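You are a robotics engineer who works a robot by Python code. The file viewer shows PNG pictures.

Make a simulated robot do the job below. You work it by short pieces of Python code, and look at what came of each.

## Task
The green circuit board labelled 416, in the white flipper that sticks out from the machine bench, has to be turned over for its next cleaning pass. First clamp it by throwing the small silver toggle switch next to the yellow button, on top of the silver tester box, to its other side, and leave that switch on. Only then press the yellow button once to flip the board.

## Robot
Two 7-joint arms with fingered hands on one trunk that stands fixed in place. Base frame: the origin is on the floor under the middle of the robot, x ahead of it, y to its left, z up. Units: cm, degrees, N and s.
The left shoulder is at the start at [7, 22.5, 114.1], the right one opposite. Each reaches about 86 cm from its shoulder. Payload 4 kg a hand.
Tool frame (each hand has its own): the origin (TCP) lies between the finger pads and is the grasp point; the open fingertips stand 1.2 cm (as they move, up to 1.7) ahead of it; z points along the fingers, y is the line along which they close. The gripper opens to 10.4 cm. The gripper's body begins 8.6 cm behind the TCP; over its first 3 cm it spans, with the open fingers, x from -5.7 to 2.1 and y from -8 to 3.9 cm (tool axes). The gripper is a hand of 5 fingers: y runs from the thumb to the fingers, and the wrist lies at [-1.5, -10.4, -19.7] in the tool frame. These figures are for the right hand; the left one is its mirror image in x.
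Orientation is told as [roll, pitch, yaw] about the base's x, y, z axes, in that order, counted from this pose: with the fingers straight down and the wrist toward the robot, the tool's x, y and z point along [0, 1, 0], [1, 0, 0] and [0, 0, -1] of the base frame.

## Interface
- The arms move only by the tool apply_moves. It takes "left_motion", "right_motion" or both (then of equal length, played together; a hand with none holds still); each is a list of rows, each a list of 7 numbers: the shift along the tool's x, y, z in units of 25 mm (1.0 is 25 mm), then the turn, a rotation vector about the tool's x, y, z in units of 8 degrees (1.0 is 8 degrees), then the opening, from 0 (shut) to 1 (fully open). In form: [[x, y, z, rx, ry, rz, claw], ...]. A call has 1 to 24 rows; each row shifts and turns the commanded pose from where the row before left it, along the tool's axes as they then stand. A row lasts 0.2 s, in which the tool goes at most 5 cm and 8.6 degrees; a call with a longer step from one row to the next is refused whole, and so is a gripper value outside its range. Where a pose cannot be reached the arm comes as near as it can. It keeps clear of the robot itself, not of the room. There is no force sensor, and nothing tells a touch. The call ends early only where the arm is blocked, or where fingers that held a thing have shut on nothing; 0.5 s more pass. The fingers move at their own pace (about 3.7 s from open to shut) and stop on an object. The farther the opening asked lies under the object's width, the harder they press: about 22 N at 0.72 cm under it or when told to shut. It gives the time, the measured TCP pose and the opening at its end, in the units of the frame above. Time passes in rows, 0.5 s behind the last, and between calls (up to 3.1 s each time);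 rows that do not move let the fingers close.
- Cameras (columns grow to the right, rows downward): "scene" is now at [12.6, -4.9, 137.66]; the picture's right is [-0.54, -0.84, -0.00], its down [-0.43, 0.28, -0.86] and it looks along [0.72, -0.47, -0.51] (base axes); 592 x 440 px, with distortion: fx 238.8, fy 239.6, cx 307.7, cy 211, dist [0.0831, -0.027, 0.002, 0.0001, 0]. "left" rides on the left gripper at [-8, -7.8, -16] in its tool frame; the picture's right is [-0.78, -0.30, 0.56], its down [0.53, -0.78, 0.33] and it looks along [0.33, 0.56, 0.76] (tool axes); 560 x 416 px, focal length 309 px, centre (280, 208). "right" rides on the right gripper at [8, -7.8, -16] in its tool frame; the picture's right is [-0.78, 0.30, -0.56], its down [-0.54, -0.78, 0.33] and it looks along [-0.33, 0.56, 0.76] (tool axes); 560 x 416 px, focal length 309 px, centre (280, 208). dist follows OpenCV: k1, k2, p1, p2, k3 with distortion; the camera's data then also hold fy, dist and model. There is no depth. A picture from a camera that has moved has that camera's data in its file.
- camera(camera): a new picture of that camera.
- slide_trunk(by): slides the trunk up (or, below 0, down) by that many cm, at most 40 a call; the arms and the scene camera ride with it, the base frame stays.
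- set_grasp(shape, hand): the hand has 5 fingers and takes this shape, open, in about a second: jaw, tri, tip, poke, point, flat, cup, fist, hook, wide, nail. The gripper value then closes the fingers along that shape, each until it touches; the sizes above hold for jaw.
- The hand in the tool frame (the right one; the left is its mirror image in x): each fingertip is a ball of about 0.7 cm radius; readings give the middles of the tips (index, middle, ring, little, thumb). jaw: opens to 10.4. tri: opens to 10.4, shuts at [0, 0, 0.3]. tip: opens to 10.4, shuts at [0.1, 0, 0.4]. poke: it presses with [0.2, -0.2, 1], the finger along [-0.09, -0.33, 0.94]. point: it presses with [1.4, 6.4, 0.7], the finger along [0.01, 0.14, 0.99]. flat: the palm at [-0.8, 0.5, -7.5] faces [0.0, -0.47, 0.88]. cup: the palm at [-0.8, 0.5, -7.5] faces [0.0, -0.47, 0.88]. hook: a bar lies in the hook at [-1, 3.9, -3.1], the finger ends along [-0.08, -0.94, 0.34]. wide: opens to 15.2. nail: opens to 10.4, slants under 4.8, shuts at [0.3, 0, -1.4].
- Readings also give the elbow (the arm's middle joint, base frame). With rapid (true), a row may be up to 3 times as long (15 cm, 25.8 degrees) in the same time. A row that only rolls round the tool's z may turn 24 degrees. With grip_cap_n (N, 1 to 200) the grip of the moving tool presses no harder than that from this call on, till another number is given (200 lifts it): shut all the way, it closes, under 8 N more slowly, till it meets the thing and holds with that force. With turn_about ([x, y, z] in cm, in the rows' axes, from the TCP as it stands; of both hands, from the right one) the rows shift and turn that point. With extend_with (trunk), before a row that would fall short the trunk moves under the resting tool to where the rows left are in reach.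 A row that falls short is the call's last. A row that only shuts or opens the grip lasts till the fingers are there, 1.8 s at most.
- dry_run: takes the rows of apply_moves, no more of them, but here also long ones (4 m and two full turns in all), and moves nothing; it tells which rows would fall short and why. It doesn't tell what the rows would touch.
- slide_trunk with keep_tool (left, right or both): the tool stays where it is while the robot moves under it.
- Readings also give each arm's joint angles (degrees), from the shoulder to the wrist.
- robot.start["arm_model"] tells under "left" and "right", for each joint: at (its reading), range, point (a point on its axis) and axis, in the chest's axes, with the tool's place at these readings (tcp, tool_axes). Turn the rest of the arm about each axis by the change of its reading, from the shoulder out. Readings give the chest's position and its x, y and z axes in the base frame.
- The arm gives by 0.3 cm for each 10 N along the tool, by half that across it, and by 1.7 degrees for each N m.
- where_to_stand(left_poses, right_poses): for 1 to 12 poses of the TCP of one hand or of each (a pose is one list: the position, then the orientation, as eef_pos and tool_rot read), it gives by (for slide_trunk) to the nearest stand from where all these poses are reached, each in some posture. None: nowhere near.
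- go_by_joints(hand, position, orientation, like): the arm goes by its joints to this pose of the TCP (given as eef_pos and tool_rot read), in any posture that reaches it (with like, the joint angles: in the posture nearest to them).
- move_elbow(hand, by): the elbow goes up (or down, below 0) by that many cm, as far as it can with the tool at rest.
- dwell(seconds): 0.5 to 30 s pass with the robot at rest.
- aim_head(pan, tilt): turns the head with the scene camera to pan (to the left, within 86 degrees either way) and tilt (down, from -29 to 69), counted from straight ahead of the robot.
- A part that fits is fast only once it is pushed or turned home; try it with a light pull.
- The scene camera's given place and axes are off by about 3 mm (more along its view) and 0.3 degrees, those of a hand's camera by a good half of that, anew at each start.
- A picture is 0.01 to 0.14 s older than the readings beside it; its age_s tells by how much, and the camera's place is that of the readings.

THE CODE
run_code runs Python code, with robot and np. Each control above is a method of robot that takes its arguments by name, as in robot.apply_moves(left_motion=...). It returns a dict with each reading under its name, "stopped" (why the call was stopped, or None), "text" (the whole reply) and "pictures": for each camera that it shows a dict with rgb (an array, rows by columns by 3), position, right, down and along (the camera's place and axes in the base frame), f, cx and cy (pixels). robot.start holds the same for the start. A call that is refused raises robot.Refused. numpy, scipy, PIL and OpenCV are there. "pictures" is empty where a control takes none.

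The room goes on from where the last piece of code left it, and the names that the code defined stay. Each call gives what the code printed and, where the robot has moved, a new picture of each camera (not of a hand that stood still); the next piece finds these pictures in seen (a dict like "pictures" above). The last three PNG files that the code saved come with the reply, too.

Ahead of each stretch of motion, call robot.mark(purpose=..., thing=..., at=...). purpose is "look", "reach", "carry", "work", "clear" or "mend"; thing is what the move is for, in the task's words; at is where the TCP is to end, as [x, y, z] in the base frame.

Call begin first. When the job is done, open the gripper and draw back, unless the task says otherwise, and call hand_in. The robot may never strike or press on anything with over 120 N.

Request:
begin()

```text
The code runs in /workdir/runs/start0.
clock: 0.0
left_eef_pos: [44.31, -0.27, 117.58]
left_tool_rot: [0.1, 0.0, -0.1]
left_gripper_width: 10.35
left_shape: jaw
left_fingertips: [[-0.6, 5.76, 0.38], [1.12, 5.94, 0.38], [2.84, 5.92, 0.01], [4.32, 5.76, -1.94], [0.02, -5.91, 0.28]]
left_joint angles: [114.8, 18.0, -72.1, 107.2, 82.8, -106.7, 86.4]
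left_elbow: [35.69, 30.85, 128.01]
right_eef_pos: [33.06, -37.65, 121.33]
right_tool_rot: [0.1, 0.0, 0.0]
right_gripper_width: 10.38
right_shape: jaw
right_fingertips: [[0.57, 5.79, 0.31], [-1.05, 5.92, 0.42], [-2.79, 5.93, -0.06], [-4.34, 5.75, -1.93], [-0.07, -5.91, 0.18]]
right_joint angles: [39.4, 105.4, 11.9, 120.6, 110.6, -94.1, 32.6]
right_elbow: [2.4, -54.18, 122.54]
trunk travel left (down, up): [-63.6, 30.4]
chest position: [-0.01, -0.04, 114.07]
chest axes: [[1.0, 0.0002, -0.0001], [-0.0002, 1.0, 0.0002], [0.0001, -0.0002, 1.0]]
head pan, tilt: [-32.8, 30.7]
at 0 s; pictures: scene, right, left
```

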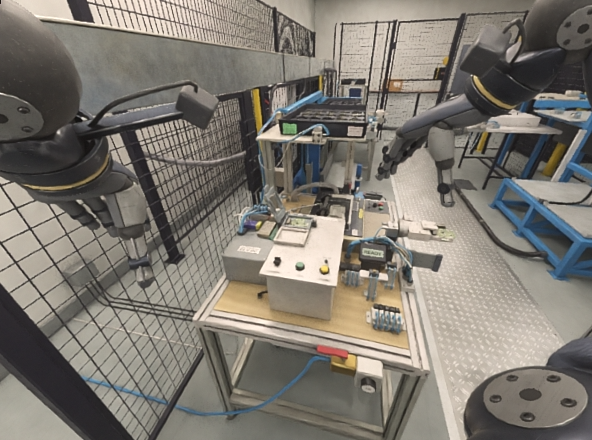

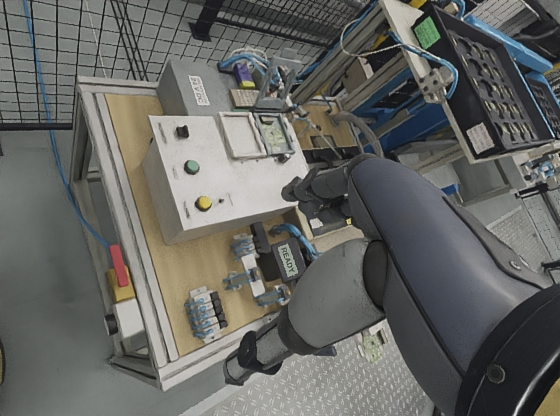

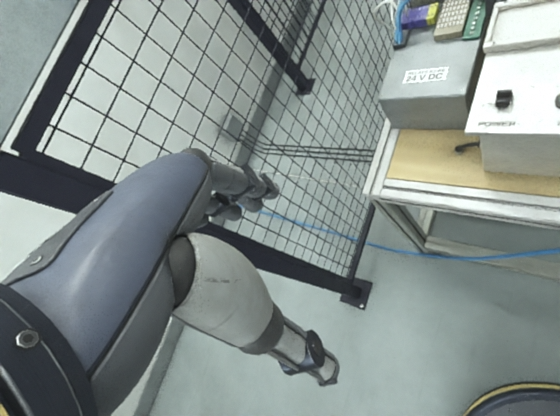

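```python
import cv2
from PIL import Image
S=robot.start
print(S.keys())
for k,p in S['pictures'].items():
    print(k,{a:(b if a!='rgb' else b.shape) for a,b in p.items()})
print(S['arm_model'])
def crop(p,box,sc,name):
    im=Image.fromarray(np.array(p['rgb']).astype(np.uint8)).crop(box)
    im=im.resize((im.width*sc,im.height*sc),Image.BICUBIC); im.save(name)
crop(S['pictures']['scene'],(240,190,460,350),5,'a.png')
crop(S['pictures']['right'],(140,90,320,260),6,'b.png')
```

```text
dict_keys(['stopped', 'text', 'clock', 'left_eef_pos', 'left_tool_rot', 'left_gripper_width', 'left_shape', 'left_fingertips', 'left_joint angles', 'left_elbow', 'right_eef_pos', 'right_tool_rot', 'right_gripper_width', 'right_shape', 'right_fingertips', 'right_joint angles', 'right_elbow', 'trunk travel left (down, up)', 'chest position', 'chest axes', 'head pan, tilt', 'pictures', 'arm_model'])
scene {'position': array([ 12.6 ,  -4.9 , 137.66]), 'right': array([-5.419e-01, -8.404e-01, -1.000e-04]), 'down': array([-0.4293,  0.2768, -0.8597]), 'along': array([ 0.7225, -0.4658, -0.5108]), 'f': 238.8, 'cx': 307.7, 'cy': 211.0, 'fy': 239.6, 'dist': array([ 0.0831, -0.027 ,  0.002 ,  0.0001,  0.    ]), 'model': 'radial', 'age_s': 0.043, 'rgb': (440, 592, 3)}
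right {'position': array([ 25.22, -29.58, 137.35]), 'right': array([ 0.2972, -0.776 ,  0.5563]), 'down': array([-0.777 , -0.5352, -0.3315]), 'along': array([ 0.5549, -0.3337, -0.762 ]), 'f': 308.7, 'cx': 280.0, 'cy': 208.0, 'age_s': 0.041, 'rgb': (416, 560, 3)}
left {'position': array([ 36.43,  -8.25, 133.72]), 'right': array([-0.2969, -0.777 , -0.5552]), 'down': array([-0.7774,  0.5343, -0.332 ]), 'along': array([ 0.5545,  0.3331, -0.7626]), 'f': 308.7, 'cx': 280.0, 'cy': 208.0, 'age_s': 0.051, 'rgb': (416, 560, 3)}
{'left': {'at': [114.82, 18.0, -72.09, 107.2, 82.76, -106.69, 86.35], 'range': [[-66.0, 170.0], [-23.0, 147.0], [-147.0, 147.0], [2.0, 144.0], [-164.0, 164.0], [-115.0, 115.0], [-172.0, 172.0]], 'point': [[6.98, 15.52, 0.01], [6.98, 22.52, 0.0], [15.53, 25.58, 3.96], [35.74, 30.91, 13.98], [36.25, 21.48, 17.63], [33.64, 1.33, 23.25], [36.95, 1.33, 18.86]], 'axis': [[0.0, -1.0, 0.0002], [-0.4198, 0.0001, 0.9076], [-0.8632, -0.3091, -0.3992], [0.4857, -0.2926, -0.8237], [0.1236, 0.9558, -0.2666], [-0.7972, -0.0643, -0.6003], [-0.6016, 0.0002, 0.7988]], 'slides': [False, False, False, False, False, False, False], 'tcp': [44.08, -0.17, 3.52], 'tool_axes': [[-0.0005, 1.0, -0.0006], [1.0, 0.0005, -0.0003], [-0.0003, -0.0006, -1.0]]}, 'right': {'at': [39.42, 105.4, 11.92, 120.59, 110.59, -94.12, 32.62], 'range': [[-66.0, 170.0], [-23.0, 147.0], [-147.0, 147.0], [2.0, 144.0], [-164.0, 164.0], [-115.0, 115.0], [-172.0, 172.0]], 'point': [[6.98, -15.48, 0.01], [6.98, -22.48, 0.01], [5.31, -32.03, 2.04], [2.68, -54.19, 8.34], [9.25, -50.45, 15.06], [22.48, -39.11, 26.93], [25.79, -39.11, 22.54]], 'axis': [[0.0, -1.0, 0.0002], [-0.7724, -0.0001, -0.6351], [-0.1687, -0.9641, 0.2053], [-0.7587, 0.26, 0.5973], [0.6275, 0.538, 0.5629], [0.4307, -0.8421, 0.3247], [0.6019, -0.0001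, -0.7985]], 'slides': [False, False, False, False, False, False, False], 'tcp': [32.92, -37.61, 7.21], 'tool_axes': [[-0.0003, 1.0, -0.0003], [1.0, 0.0003, 0.0001], [0.0001, -0.0003, -1.0]]}}
at 0 s; pictures: a.png, b.png
```

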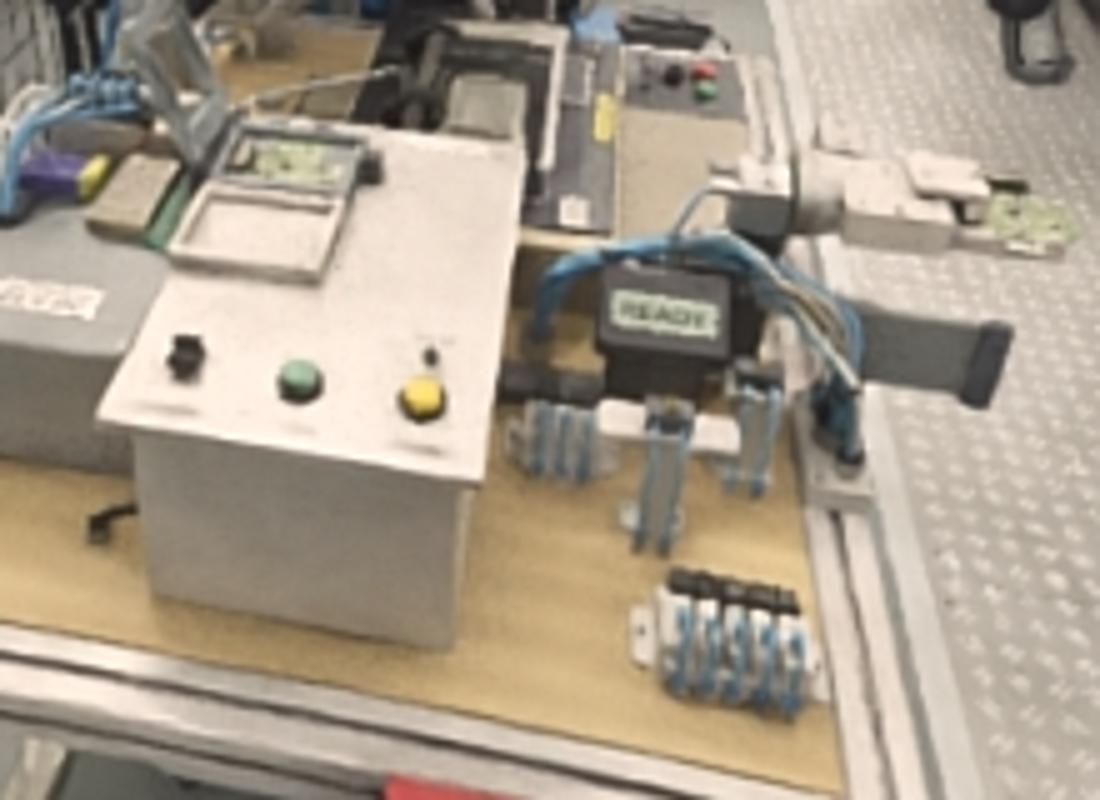

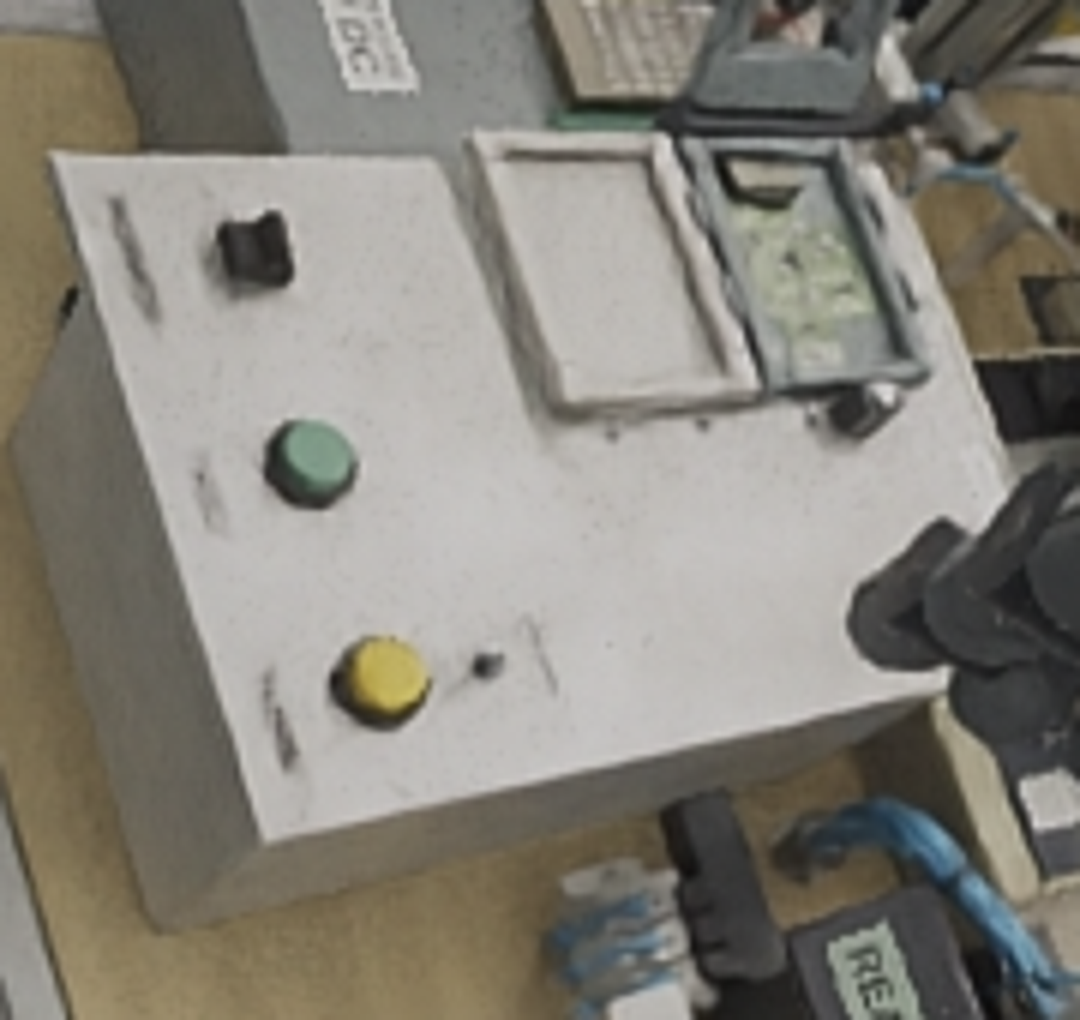

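```python
def ray(p,u,v):
    fx=p['f']; fy=p.get('fy',fx)
    if 'dist' in p:
        K=np.array([[fx,0,p['cx']],[0,fy,p['cy']],[0,0,1.]])
        x,y=cv2.undistortPoints(np.array([[[u,v]]],float),K,np.array(p['dist']))[0,0]
    else: x,y=(u-p['cx'])/fx,(v-p['cy'])/fy
    d=np.array(p['along'])+x*np.array(p['right'])+y*np.array(p['down'])
    return np.array(p['position'],float),d/np.linalg.norm(d)
def proj(p,X):
    d=np.array(X,float)-p['position']
    c=np.array([d@p['right'],d@p['down'],d@p['along']])
    fx=p['f']; fy=p.get('fy',fx)
    K=np.array([[fx,0,p['cx']],[0,fy,p['cy']],[0,0,1.]])
    return cv2.projectPoints(c[None],np.zeros(3),np.zeros(3),K,np.array(p.get('dist',np.zeros(5))))[0][0,0]
def tri(*rs):
    A=np.zeros((3,3));b=np.zeros(3)
    for o,d in rs:
        M=np.eye(3)-np.outer(d,d);A+=M;b+=M@o
    X=np.linalg.solve(A,b)
    return X,[round(float(np.linalg.norm(np.cross(X-o,d))),2) for o,d in rs]
def onz(r,z):
    o,d=r; return o+d*(z-o[2])/d[2]
np.set_printoptions(precision=2,suppress=True)
P0=S['pictures']
sc=lambda x,y:ray(P0['scene'],240+x/5-.5,190+y/5-.5)
rr=lambda x,y:ray(P0['right'],140+x/6-.5,90+y/6-.5)
for n,a,b in [('yellow',(423,394),(388,674)),('toggle',(431,356),(487,664)),('green',(299,378),(315,458)),('black',(186,354),(256,248)),('cornerR',(482,484),(265,842)),('cornerL',(98,417),(50,152)),('tray',(322,272),(560,402))]:
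    print(n,*tri(sc(*a),rr(*b)))
crop(P0['left'],(420,0,560,180),6,'a.png')
```

```text
yellow [ 53.09 -36.86  87.75] [0.21, 0.21]
toggle [ 55.58 -39.4   87.4 ] [0.3, 0.3]
green [ 58.48 -31.73  87.26] [0.26, 0.26]
black [ 63.51 -26.8   87.72] [0.26, 0.26]
cornerR [ 46.98 -36.37  86.5 ] [0.17, 0.17]
cornerL [ 62.41 -20.56  87.04] [0.16, 0.16]
tray [ 64.82 -37.27  88.59] [0.2, 0.2]
at 0 s; pictures: a.png
```

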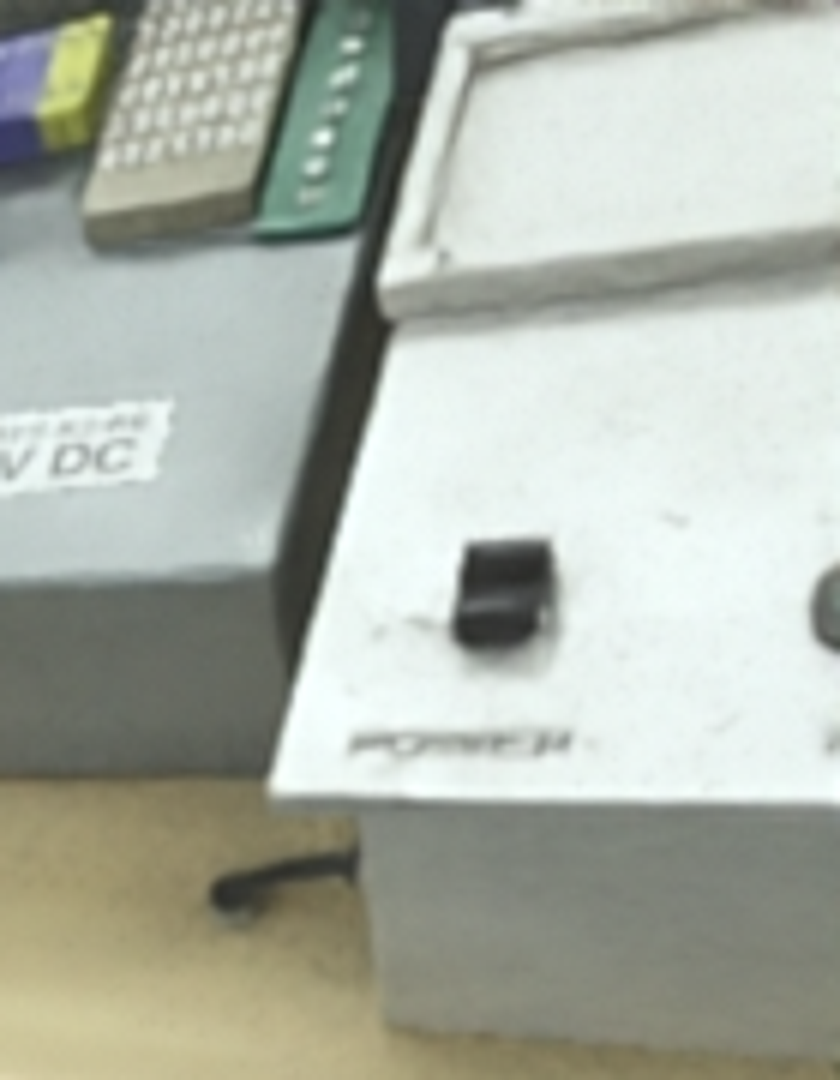

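```python
from scipy.spatial.transform import Rotation as Rot, Slerp
R0=np.array([[0,1,0],[1,0,0],[0,0,-1.]]).T
def Rof(rpy): return Rot.from_euler('xyz',rpy,degrees=True).as_matrix()@R0
def rpyof(R): return Rot.from_matrix(R@R0.T).as_euler('xyz',degrees=True)
def rows_from(poses,g):
    out=[]
    for (p0,Ra),(p1,Rb) in zip(poses[:-1],poses[1:]):
        out.append([*map(float,Ra.T@(p1-p0)/2.5),*map(float,Rot.from_matrix(Ra.T@Rb).as_rotvec(degrees=True)/8),g])
    return out
def line(p0,Ra,p1,Rb,n,ease=True):
    s=Slerp([0,1],Rot.from_matrix([Ra,Rb])); t=np.linspace(0,1,n+1)
    if ease: t=0.5*t+0.5*(3*t**2-2*t**3)
    t=np.clip(t,0,1)
    return [(np.array(p0)+(np.array(p1)-np.array(p0))*a,s(a).as_matrix()) for a in t]
def avg(cam,n=8):
    ps=[robot.camera(camera=cam)['pictures'][cam] for i in range(n)]
    p=dict(ps[-1]); p['rgb']=np.mean([q['rgb'].astype(float) for q in ps],0); return p
cur_p=np.array(S['right_eef_pos']); cur_R=Rof(S['right_tool_rot'])
for yaw in (-44,-20,0):
    rows=rows_from(line(cur_p,cur_R,[55,-39,95],Rof([0,0,yaw]),12),1)
    print(robot.dry_run(right_motion=rows)['text'])
A0=avg('right'); crop(A0,(185,175,245,225),16,'a.png')
B0=avg('scene'); crop(B0,(300,245,350,285),16,'b.png')
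```

```text
every row is in reach
right fingertips at the last pose, as now bent (base frame): [[59.5, -42.6, 94.7], [58.4, -43.9, 94.6], [57.2, -45.2, 95.0], [56.0, -46.1, 96.9], [50.6, -34.9, 94.8]]
every row is in reach
right fingertips at the last pose, as now bent (base frame): [[60.5, -40.5, 94.7], [60.0, -42.1, 94.6], [59.5, -43.7, 95.0], [58.8, -45.0, 96.9], [49.3, -37.0, 94.8]]
every row is in reach
right fingertips at the last pose, as now bent (base frame): [[60.7, -38.4, 94.7], [60.8, -40.1, 94.6], [60.8, -41.8, 95.0], [60.6, -43.3, 96.9], [49.0, -39.0, 94.8]]
at 0 s; pictures: scene, a.png, b.png
```

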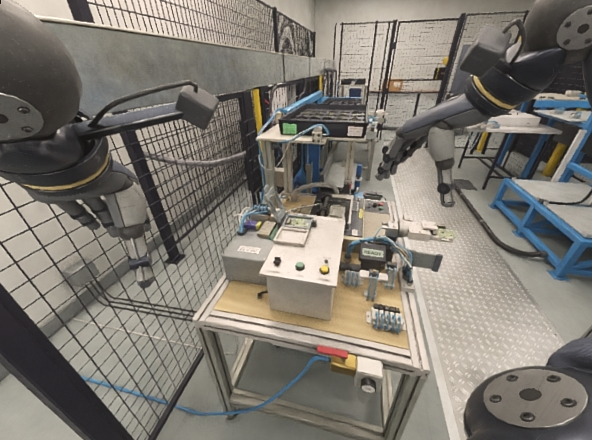

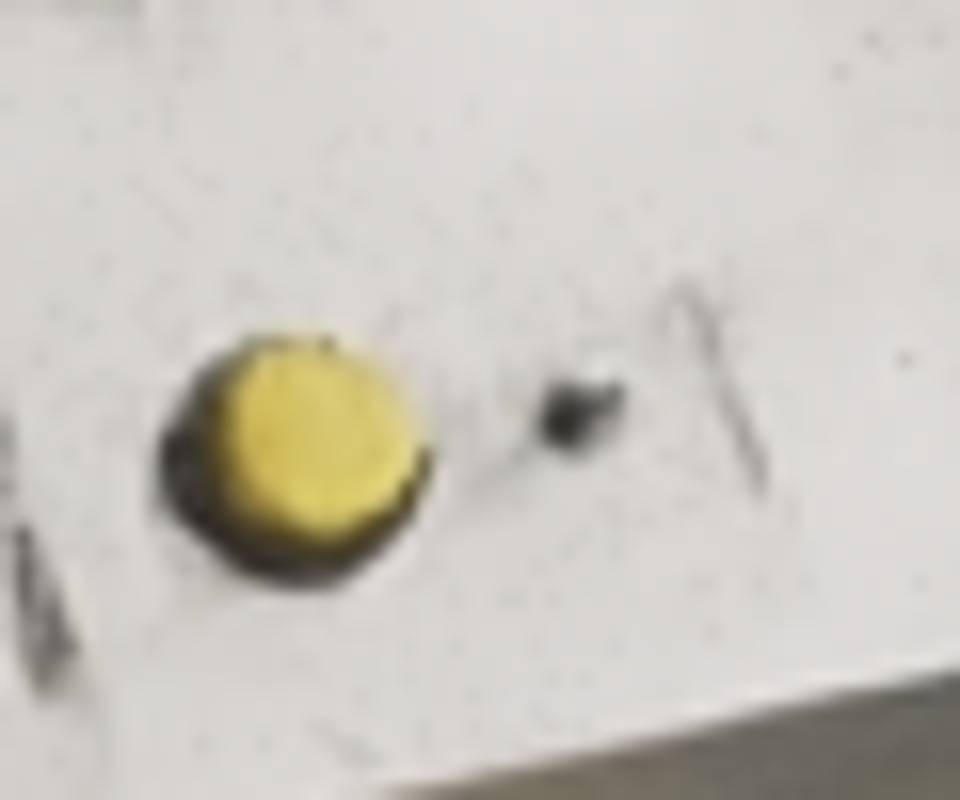

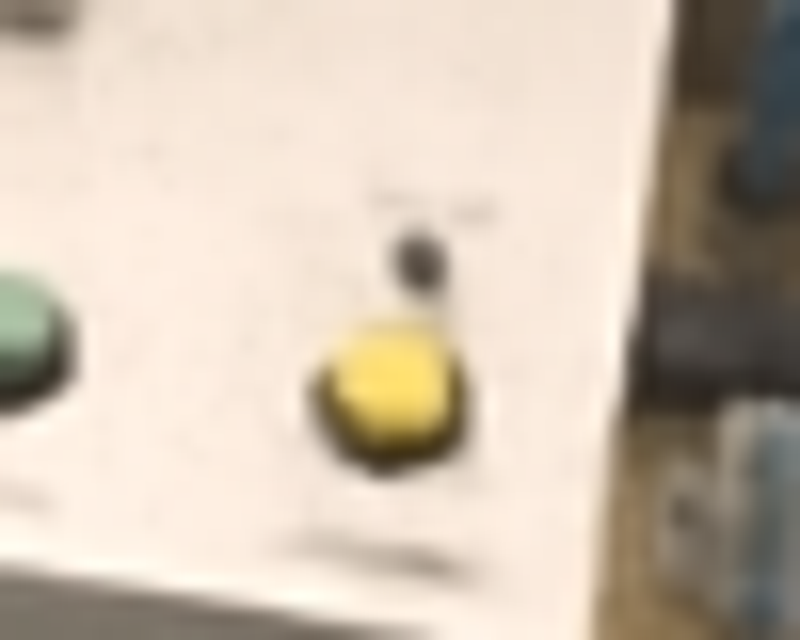

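```python
tgt=np.array([54.0,-38.5,95.0]); Rt=Rof([0,0,-44])
robot.mark(purpose="reach",thing="small silver toggle switch",at=tgt.tolist())
r=robot.set_grasp(shape="poke",hand="right"); print(r['text'])
rows=rows_from(line(cur_p,cur_R,tgt,Rt,13),1)
r=robot.apply_moves(right_motion=rows); print(r['text'])
cur_p,cur_R=tgt,Rt
A1=avg('right'); u,v=proj(A1,[55.58,-39.4,87.4]); print(u,v)
box1=(int(u)-50,int(v)-40,int(u)+50,int(v)+60); crop(A1,box1,10,'a.png'); print(box1)
```

```text
clock: 1.6
left_eef_pos: [44.3, -0.28, 117.59]
left_tool_rot: [0.1, 0.0, -0.1]
left_gripper_width: 10.35
left_shape: jaw
left_fingertips: [[-0.6, 5.76, 0.38], [1.12, 5.94, 0.38], [2.84, 5.92, 0.01], [4.32, 5.76, -1.94], [0.02, -5.91, 0.28]]
left_joint angles: [114.8, 18.0, -72.1, 107.2, 82.8, -106.7, 86.4]
left_elbow: [35.69, 30.85, 128.01]
right_eef_pos: [33.03, -37.65, 121.34]
right_tool_rot: [0.1, 0.0, 0.0]
right_gripper_width: 0.0
right_shape: poke
right_fingertips: [[0.3, 0.61, 0.52], [-0.89, -0.34, -4.58], [-2.5, -0.73, -5.23], [-3.76, -0.87, -5.7], [1.13, 0.01, -3.82]]
right_joint angles: [39.5, 105.4, 11.9, 120.6, 110.6, -94.1, 32.6]
right_elbow: [2.4, -54.18, 122.54]
trunk travel left (down, up): [-63.6, 30.4]
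chest position: [-0.03, -0.04, 114.07]
chest axes: [[1.0, 0.0, 0.0], [0.0, 1.0, 0.0002], [0.0, -0.0002, 1.0]]
head pan, tilt: [-32.8, 30.7]
clock: 4.8
left_eef_pos: [44.29, -0.3, 117.59]
left_tool_rot: [0.1, 0.0, -0.1]
left_gripper_width: 10.35
left_shape: jaw
left_fingertips: [[-0.6, 5.76, 0.38], [1.12, 5.94, 0.38], [2.84, 5.92, 0.01], [4.32, 5.76, -1.94], [0.02, -5.91, 0.28]]
left_joint angles: [114.8, 18.0, -72.1, 107.2, 82.7, -106.7, 86.3]
left_elbow: [35.69, 30.85, 128.01]
right_eef_pos: [53.77, -38.67, 95.08]
right_tool_rot: [-0.2, 0.0, -43.8]
right_gripper_width: 0.0
right_shape: poke
right_fingertips: [[0.26, -0.06, 0.26], [-0.87, -0.24, -4.7], [-2.47, -0.67, -5.53], [-3.66, -0.97, -6.18], [0.49, -0.25, -4.14]]
right_joint angles: [-39.0, 131.5, 22.0, 111.1, 70.7, -59.5, 103.2]
right_elbow: [22.72, -46.89, 130.36]
right joints allow a turn about the tool's z of: [110.0, -180.0]
trunk travel left (down, up): [-63.6, 30.4]
chest position: [-0.06, -0.04, 114.07]
chest axes: [[1.0, 0.0, 0.0003], [0.0, 1.0, 0.0002], [-0.0003, -0.0002, 1.0]]
head pan, tilt: [-32.8, 30.7]
223.3231451428878 258.70593861858356
(173, 218, 273, 318)
at 5 s; pictures: scene, right, a.png
```

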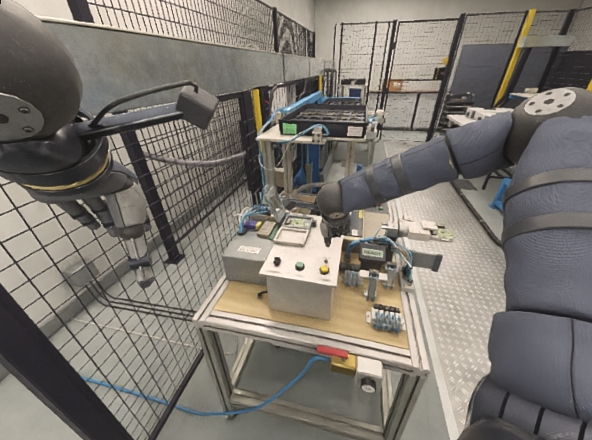

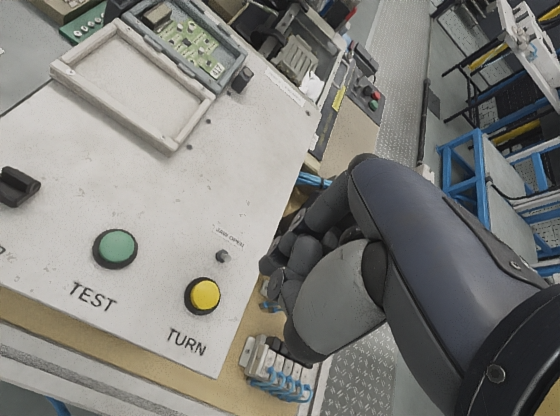

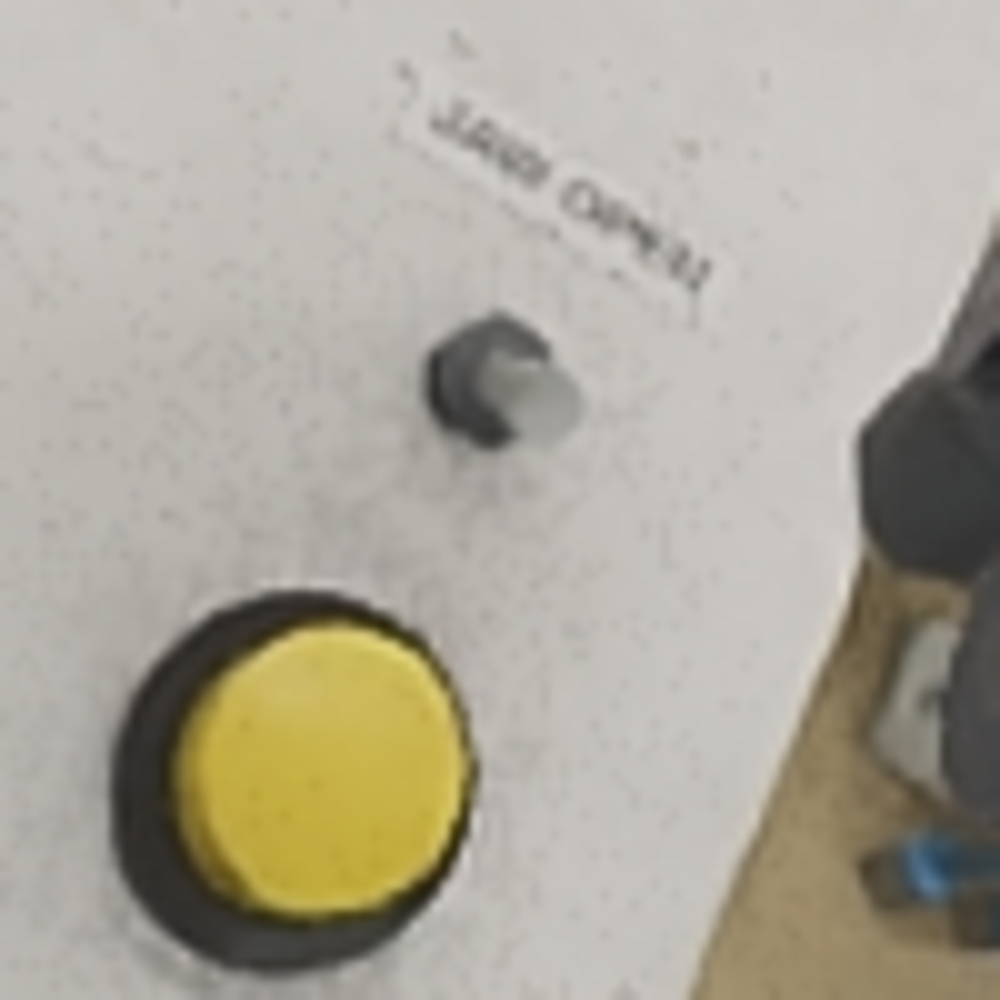

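```python
print({a:b for a,b in A1.items() if a!='rgb'})
a1=lambda x,y:ray(A1,173+x/10-.5,218+y/10-.5)
a0=lambda x,y:ray(A0,185+x/16-.5,175+y/16-.5)
b0=lambda x,y:ray(B0,300+x/16-.5,245+y/16-.5)
print('yellow top',tri(a1(332,765),a0(328,428)),tri(a1(332,765),a0(328,428),b0(395,368)))
print('nut',tri(a1(490,380),a0(572,417)),tri(a1(490,380),a0(572,417),b0(420,265)))
print('tip',tri(a1(542,402),a0(603,385)))
print('cornerR',tri(ray(A1,216,379),rr(265,842)))
print('green',tri(ray(A1,117,246),rr(317,456)))
for z in (86.5,87,87.5,88,88.5,89):
    print(z,'nut',onz(a1(490,380),z),'tip',onz(a1(542,402),z),'tip0',onz(a0(603,385),z))
def cropc(p,box,sc,name,lo=None,hi=None):
    a=np.array(p['rgb'],np.float32)[box[1]:box[3],box[0]:box[2]]
    a=cv2.resize(a,None,fx=sc,fy=sc,interpolation=cv2.INTER_CUBIC)
    lo=a.min() if lo is None else lo; hi=a.max() if hi is None else hi
    a=np.clip((a-lo)/(hi-lo),0,1)*255
    Image.fromarray(a.astype(np.uint8)).save(name); return a.astype(np.uint8)
cropc(A1,(208,242,238,272),30,'a.png'); cropc(A0,(212,191,232,211),40,'b.png'); cropc(B0,(316,251,336,276),36,'c.png')
```

```text
{'position': array([ 53.66, -27.54, 110.92]), 'right': array([-0.32, -0.76,  0.56]), 'down': array([-0.93,  0.15, -0.33]), 'along': array([ 0.17, -0.63, -0.76]), 'f': 308.7, 'cx': 280.0, 'cy': 208.0, 'age_s': 0.026}
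yellow top (array([ 53.33, -37.11,  87.32]), [0.03, 0.03]) (array([ 53.31, -36.98,  87.77]), [0.04, 0.22, 0.19])
nut (array([ 55.93, -39.8 ,  86.22]), [0.12, 0.12]) (array([ 55.85, -39.56,  86.9 ]), [0.08, 0.36, 0.29])
tip (array([ 55.56, -39.56,  87.7 ]), [0.0, 0.0])
cornerR (array([ 47.05, -36.56,  86.  ]), [0.06, 0.06])
green (array([ 58.52, -31.94,  86.99]), [0.08, 0.08])
86.5 nut [ 55.96 -39.78  86.5 ] tip [ 55.66 -40.19  86.5 ] tip0 [ 56.29 -39.8   86.5 ]
87 nut [ 55.91 -39.53  87.  ] tip [ 55.61 -39.93  87.  ] tip0 [ 55.98 -39.7   87.  ]
87.5 nut [ 55.87 -39.28  87.5 ] tip [ 55.57 -39.67  87.5 ] tip0 [ 55.68 -39.6   87.5 ]
88 nut [ 55.82 -39.02  88.  ] tip [ 55.53 -39.41  88.  ] tip0 [ 55.37 -39.5   88.  ]
88.5 nut [ 55.77 -38.77  88.5 ] tip [ 55.49 -39.15  88.5 ] tip0 [ 55.06 -39.4   88.5 ]
89 nut [ 55.73 -38.52  89.  ] tip [ 55.45 -38.89  89.  ] tip0 [ 54.76 -39.3   89.  ]
at 5 s; pictures: a.png, b.png, c.png
```

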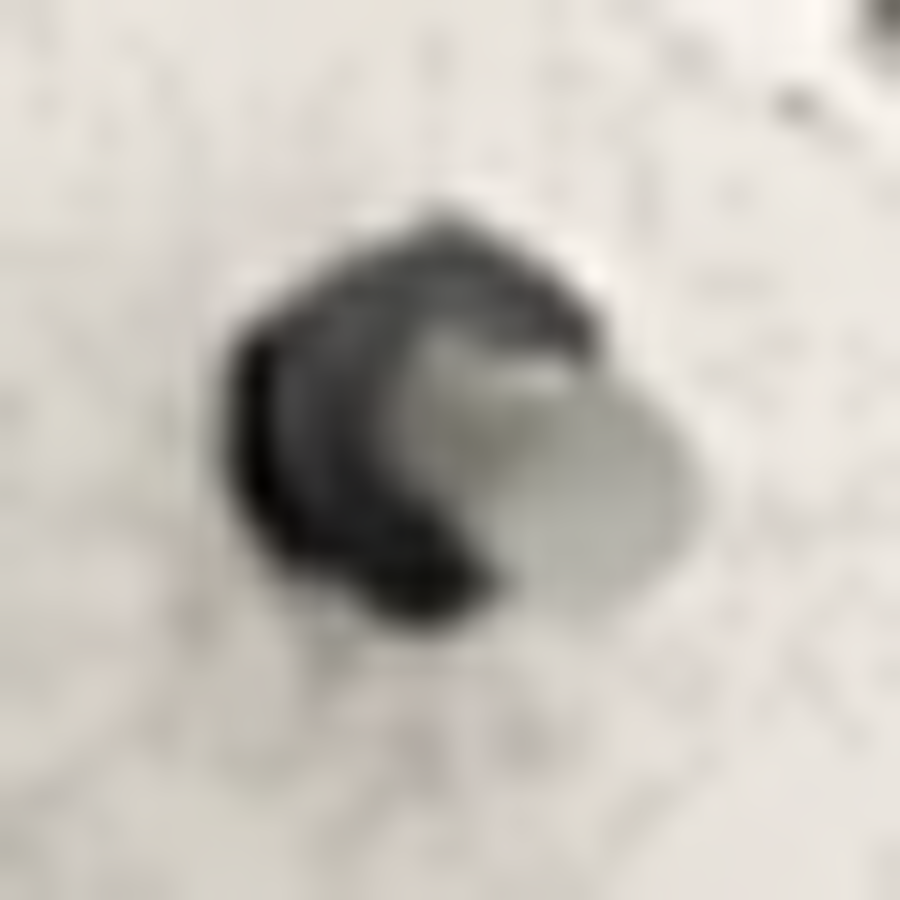

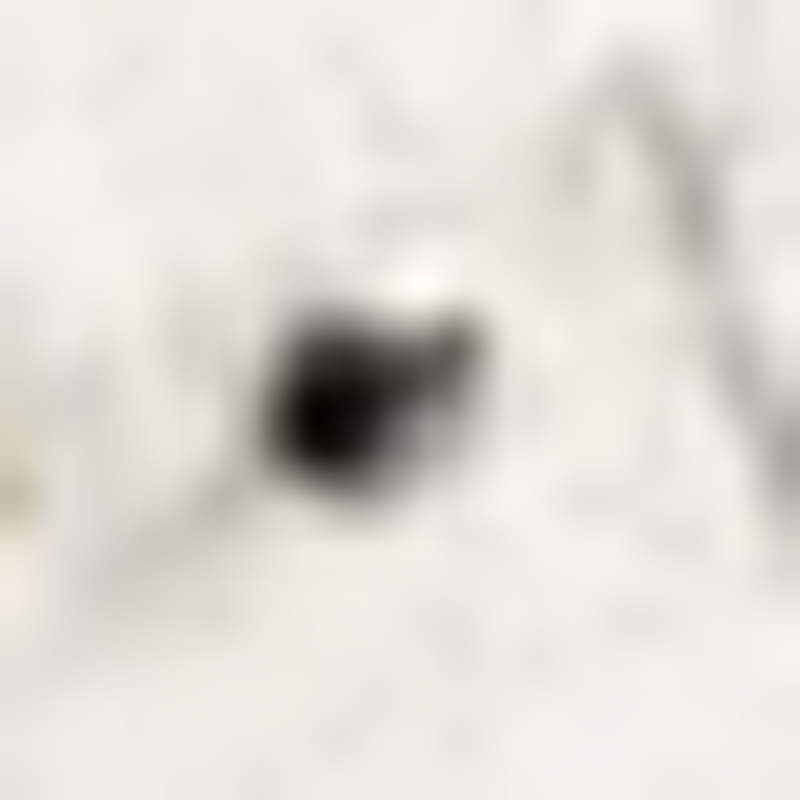

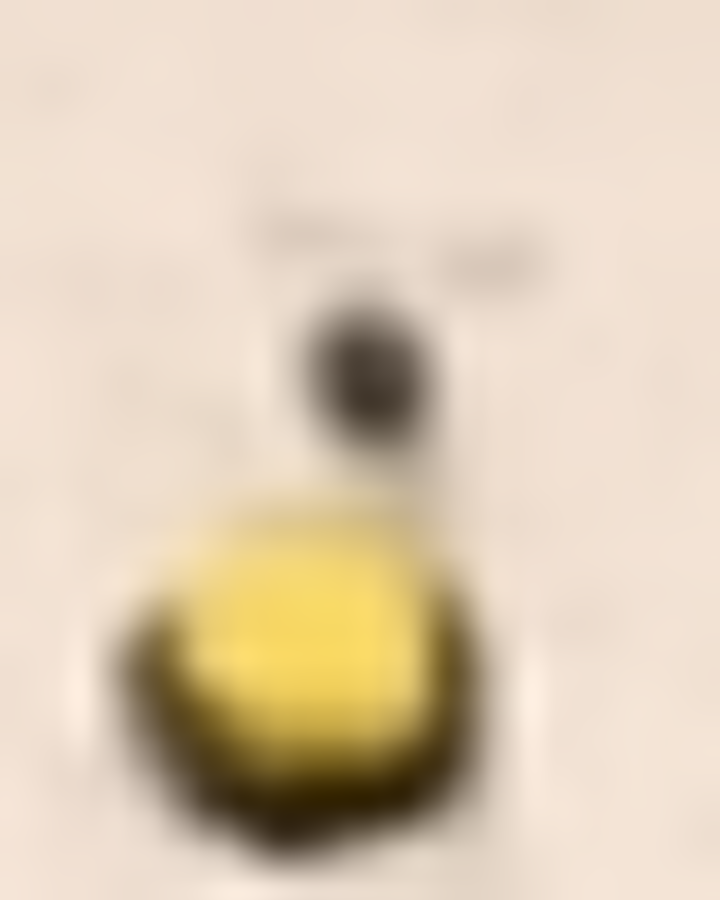

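```python
def pose(r): return np.array(r['right_eef_pos']),Rof(r['right_tool_rot'])
def tips(r):
    p,R=pose(r); return p+np.array(r['right_fingertips'])@R.T
r1=robot.camera(camera='right'); print(r1.keys())
rA1=r
def overlay(p,r,box,s,name,extra=[]):
    a=cropc(p,box,s,name,0,220).copy()
    for X,rad in [(t,0.7) for t in tips(r)[:1]]+extra:
        u,v=proj(p,X); d=(np.array(X)-p['position'])@p['along']
        cv2.circle(a,(int((u+.5-box[0])*s),int((v+.5-box[1])*s)),int(rad/d*p['f']*s),(255,0,0),1)
    Image.fromarray(a).save(name)
overlay(A1,r,(240,220,330,310),10,'a.png')
# rectified views
back=np.array([0.716,-0.698,0]); left=np.array([0.698,0.716,0])
def rect(p,z,res=0.04,c=np.array([53.33,-37.11,0]),ra=(-6,20),rb=(-6,16)):
    a=np.arange(ra[1],ra[0],-res); b=np.arange(rb[1],rb[0],-res)
    X=c[None,None]*[1,1,0]+a[None,:,None]*left+b[:,None,None]*back+[0,0,z]
    d=X-p['position']; cc=np.stack([d@p['right'],d@p['down'],d@p['along']],-1)
    K=np.array([[p['f'],0,p['cx']],[0,p.get('fy',p['f']),p['cy']],[0,0,1.]])
    uv=cv2.projectPoints(cc.reshape(-1,3),np.zeros(3),np.zeros(3),K,np.array(p.get('dist',np.zeros(5))))[0].reshape(len(b),len(a),2).astype(np.float32)
    return cv2.remap(np.array(p['rgb'],np.float32),uv[...,0],uv[...,1],cv2.INTER_CUBIC)
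for z in np.arange(85.4,87,0.2):
    a=cv2.GaussianBlur(rect(A1,z,0.08,ra=(-3,10),rb=(-4.2,-2)).mean(2),(0,0),1.5); b=rect(A0,z,0.08,ra=(-3,10),rb=(-4.2,-2)).mean(2)
    print(round(z,1),np.corrcoef(a.ravel(),b.ravel())[0,1])
Image.fromarray(np.clip(np.hstack([rect(A1,86.05),rect(A0,86.05)]),0,255).astype(np.uint8)).save('b.png')
B1=avg('scene'); cropc(B1,(350,205,470,285),8,'c.png',0,255)
```

```text
dict_keys(['stopped', 'text', 'taken', 'pictures'])
85.4 0.6556553219334388
85.6 0.6909528064115424
85.8 0.7205498413771326
86.0 0.7441910903577554
86.2 0.7392059226864969
86.4 0.6865879037692783
86.6 0.5910197059902599
86.8 0.47492470610366966
at 5 s; pictures: a.png, b.png, c.png
```

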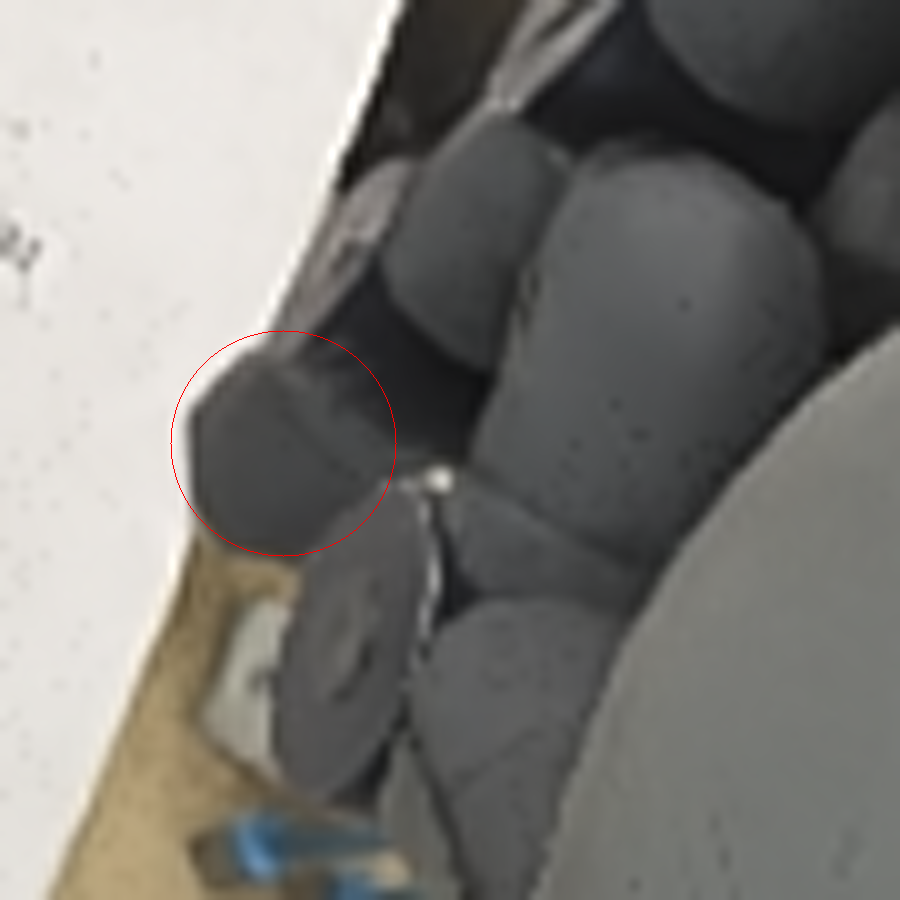

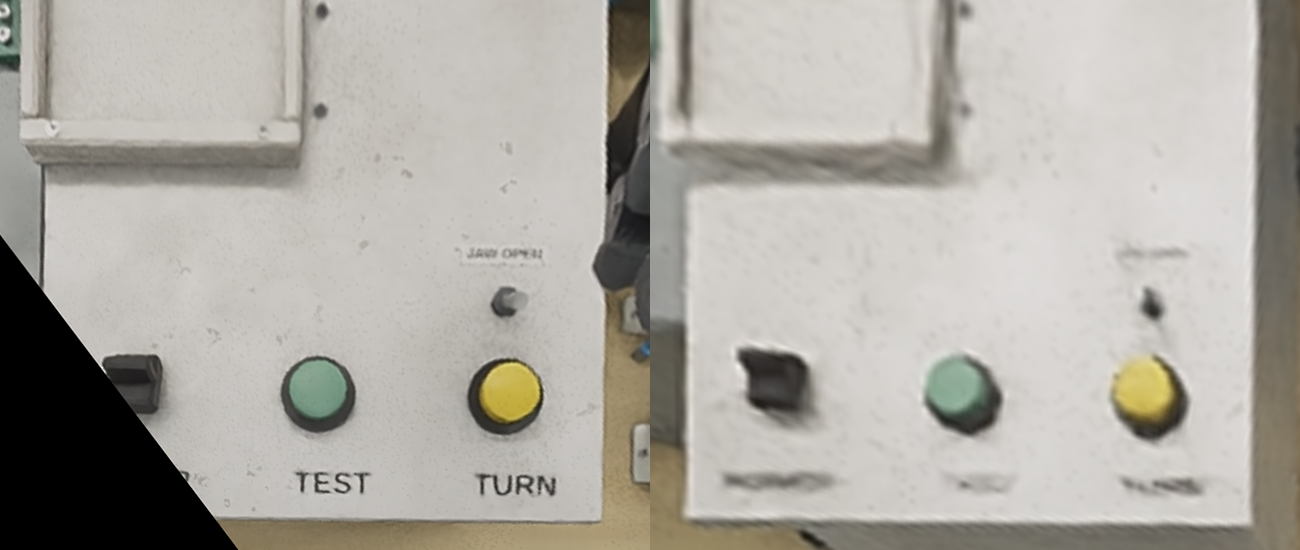

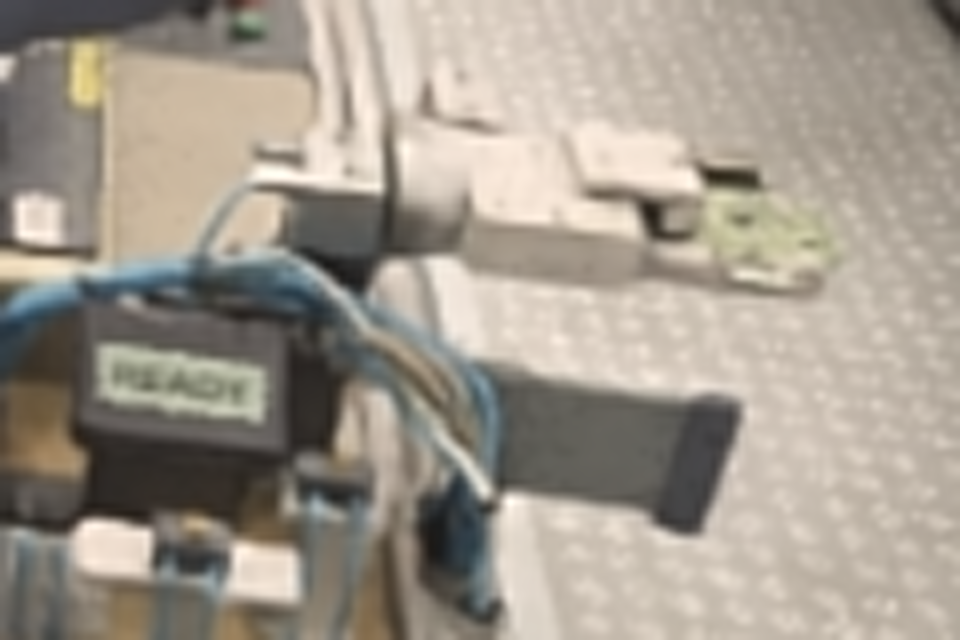

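```python
Y=np.array([53.33,-37.11,87.3])
ball=np.array(r['right_fingertips'][0])
p,R=pose(r)
bt=Y+1.9*back; bt[2]=89.5
tgt=bt-Rt@ball
robot.mark(purpose="reach",thing="small silver toggle switch",at=tgt.tolist())
r=robot.apply_moves(right_motion=rows_from(line(p,R,tgt,R,5),1)); print(r['stopped'],r['right_eef_pos'],r['right_tool_rot'],r['right_fingertips'],tgt,tips(r)[0])
rA2=r
A2=avg('right'); 
overlay(A2,r,(205,215,305,325),9,'a.png',extra=[([55.55,-39.5,87.8],0.32),(Y,1.13),([55.97,-39.86,86.3],0.55)])
Image.fromarray(np.clip(np.hstack([rect(A1,86.05),rect(A2,86.05)]),0,255).astype(np.uint8)).save('b.png')
```

```text
None [54.7, -38.69, 89.52] [-0.2, 0.0, -43.7] [[0.26, -0.06, 0.26], [-0.87, -0.24, -4.7], [-2.47, -0.67, -5.53], [-3.66, -0.97, -6.18], [0.49, -0.25, -4.14]] [ 54.55 -38.66  89.76] [ 54.84 -38.46  89.26]
at 6 s; pictures: scene, right, a.png, b.png
```

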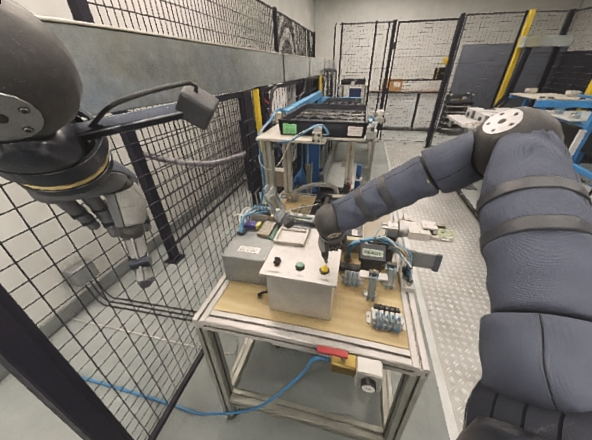

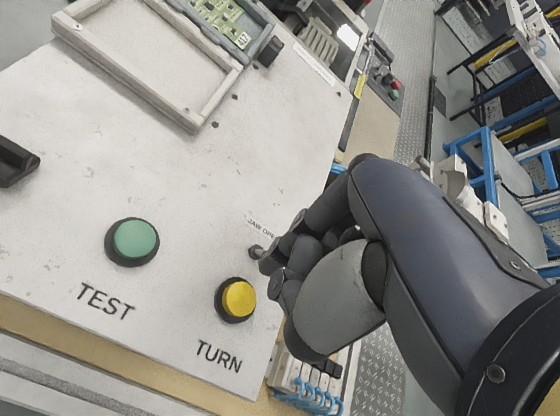

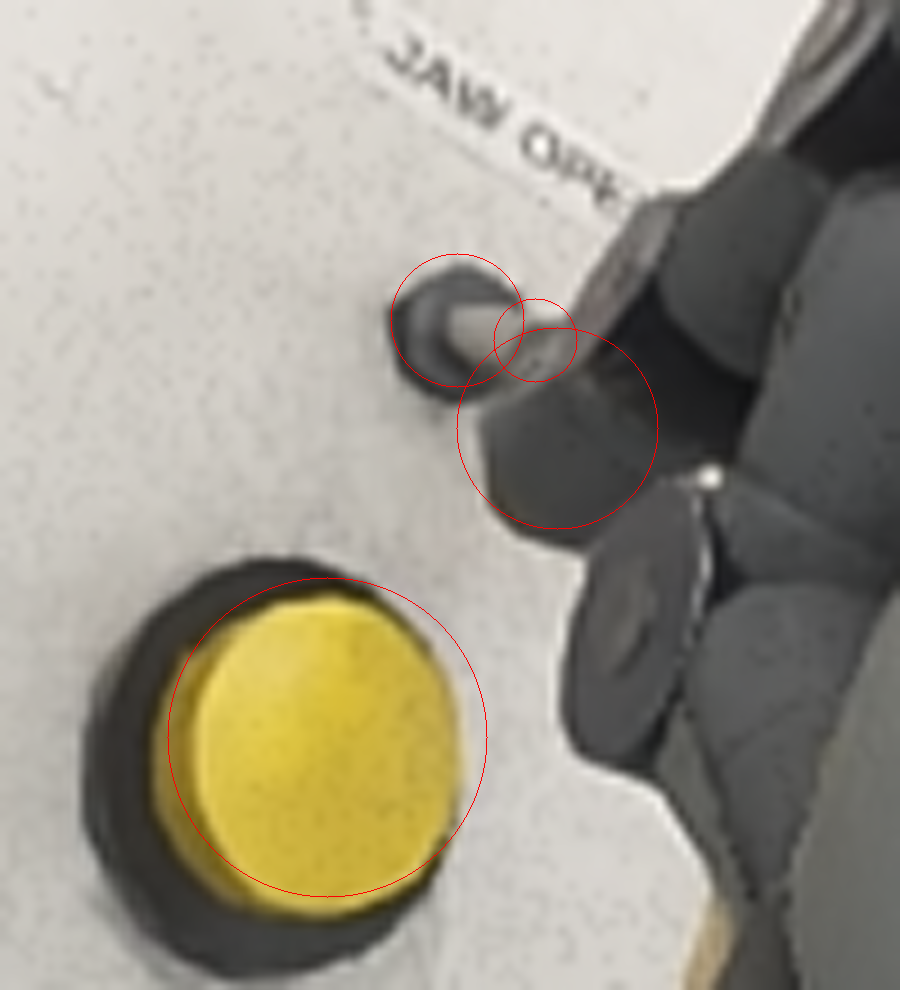

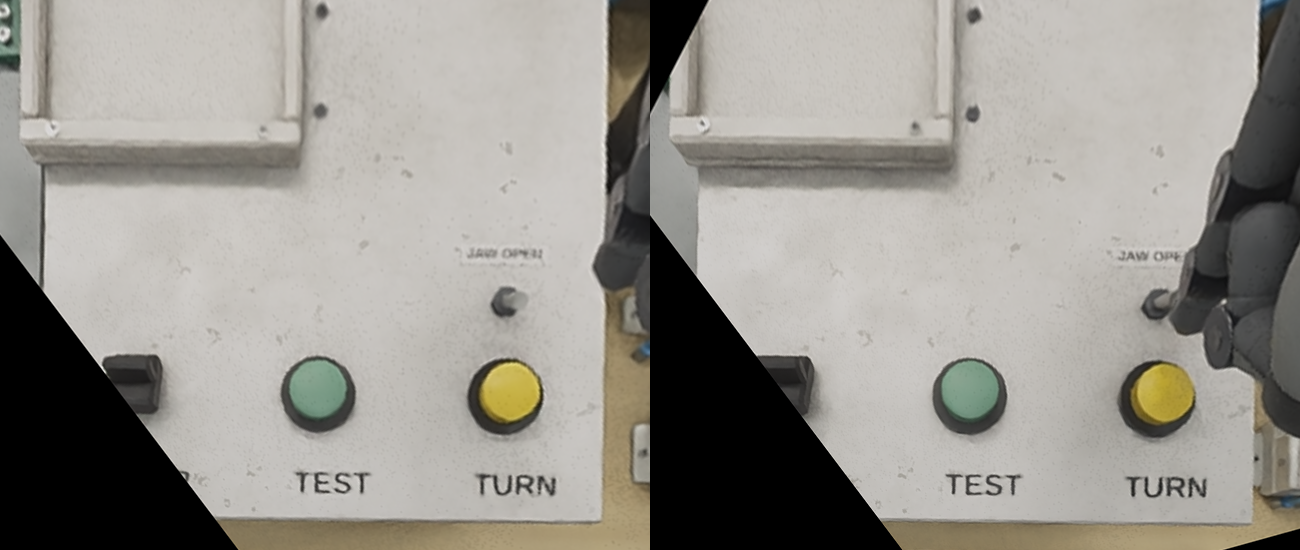

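```python
B2=avg('scene',12)
a2=lambda x,y:ray(A2,205+x/9-.5,215+y/9-.5)
for z in (87.0,87.3,87.6): print('Y',onz(a2(327,750),z))
for z in (86.0,86.3,86.6): print('nut',onz(a2(457,333),z))
print(tri(a2(327,750),a1(332,765),a0(328,428)),tri(a2(457,333),a1(490,380),a0(572,417)))
overlay(B2,rA2,(305,240,345,280),24,'a.png',extra=[(onz(a2(327,750),87.3),1.05)])
cropc(B0,(305,240,345,280),24,'b.png',0,220)
cropc(A2,(240,230,295,285),18,'c.png',0,200)
```

```text
Y [ 53.23 -37.24  87.  ]
Y [ 53.25 -37.08  87.3 ]
Y [ 53.27 -36.92  87.6 ]
nut [ 55.9  -40.01  86.  ]
nut [ 55.87 -39.82  86.3 ]
nut [ 55.85 -39.62  86.6 ]
(array([ 53.3 , -37.09,  87.35]), [0.05, 0.06, 0.01]) (array([ 55.89, -39.79,  86.29]), [0.03, 0.11, 0.12])
at 6 s; pictures: a.png, b.png, c.png
```

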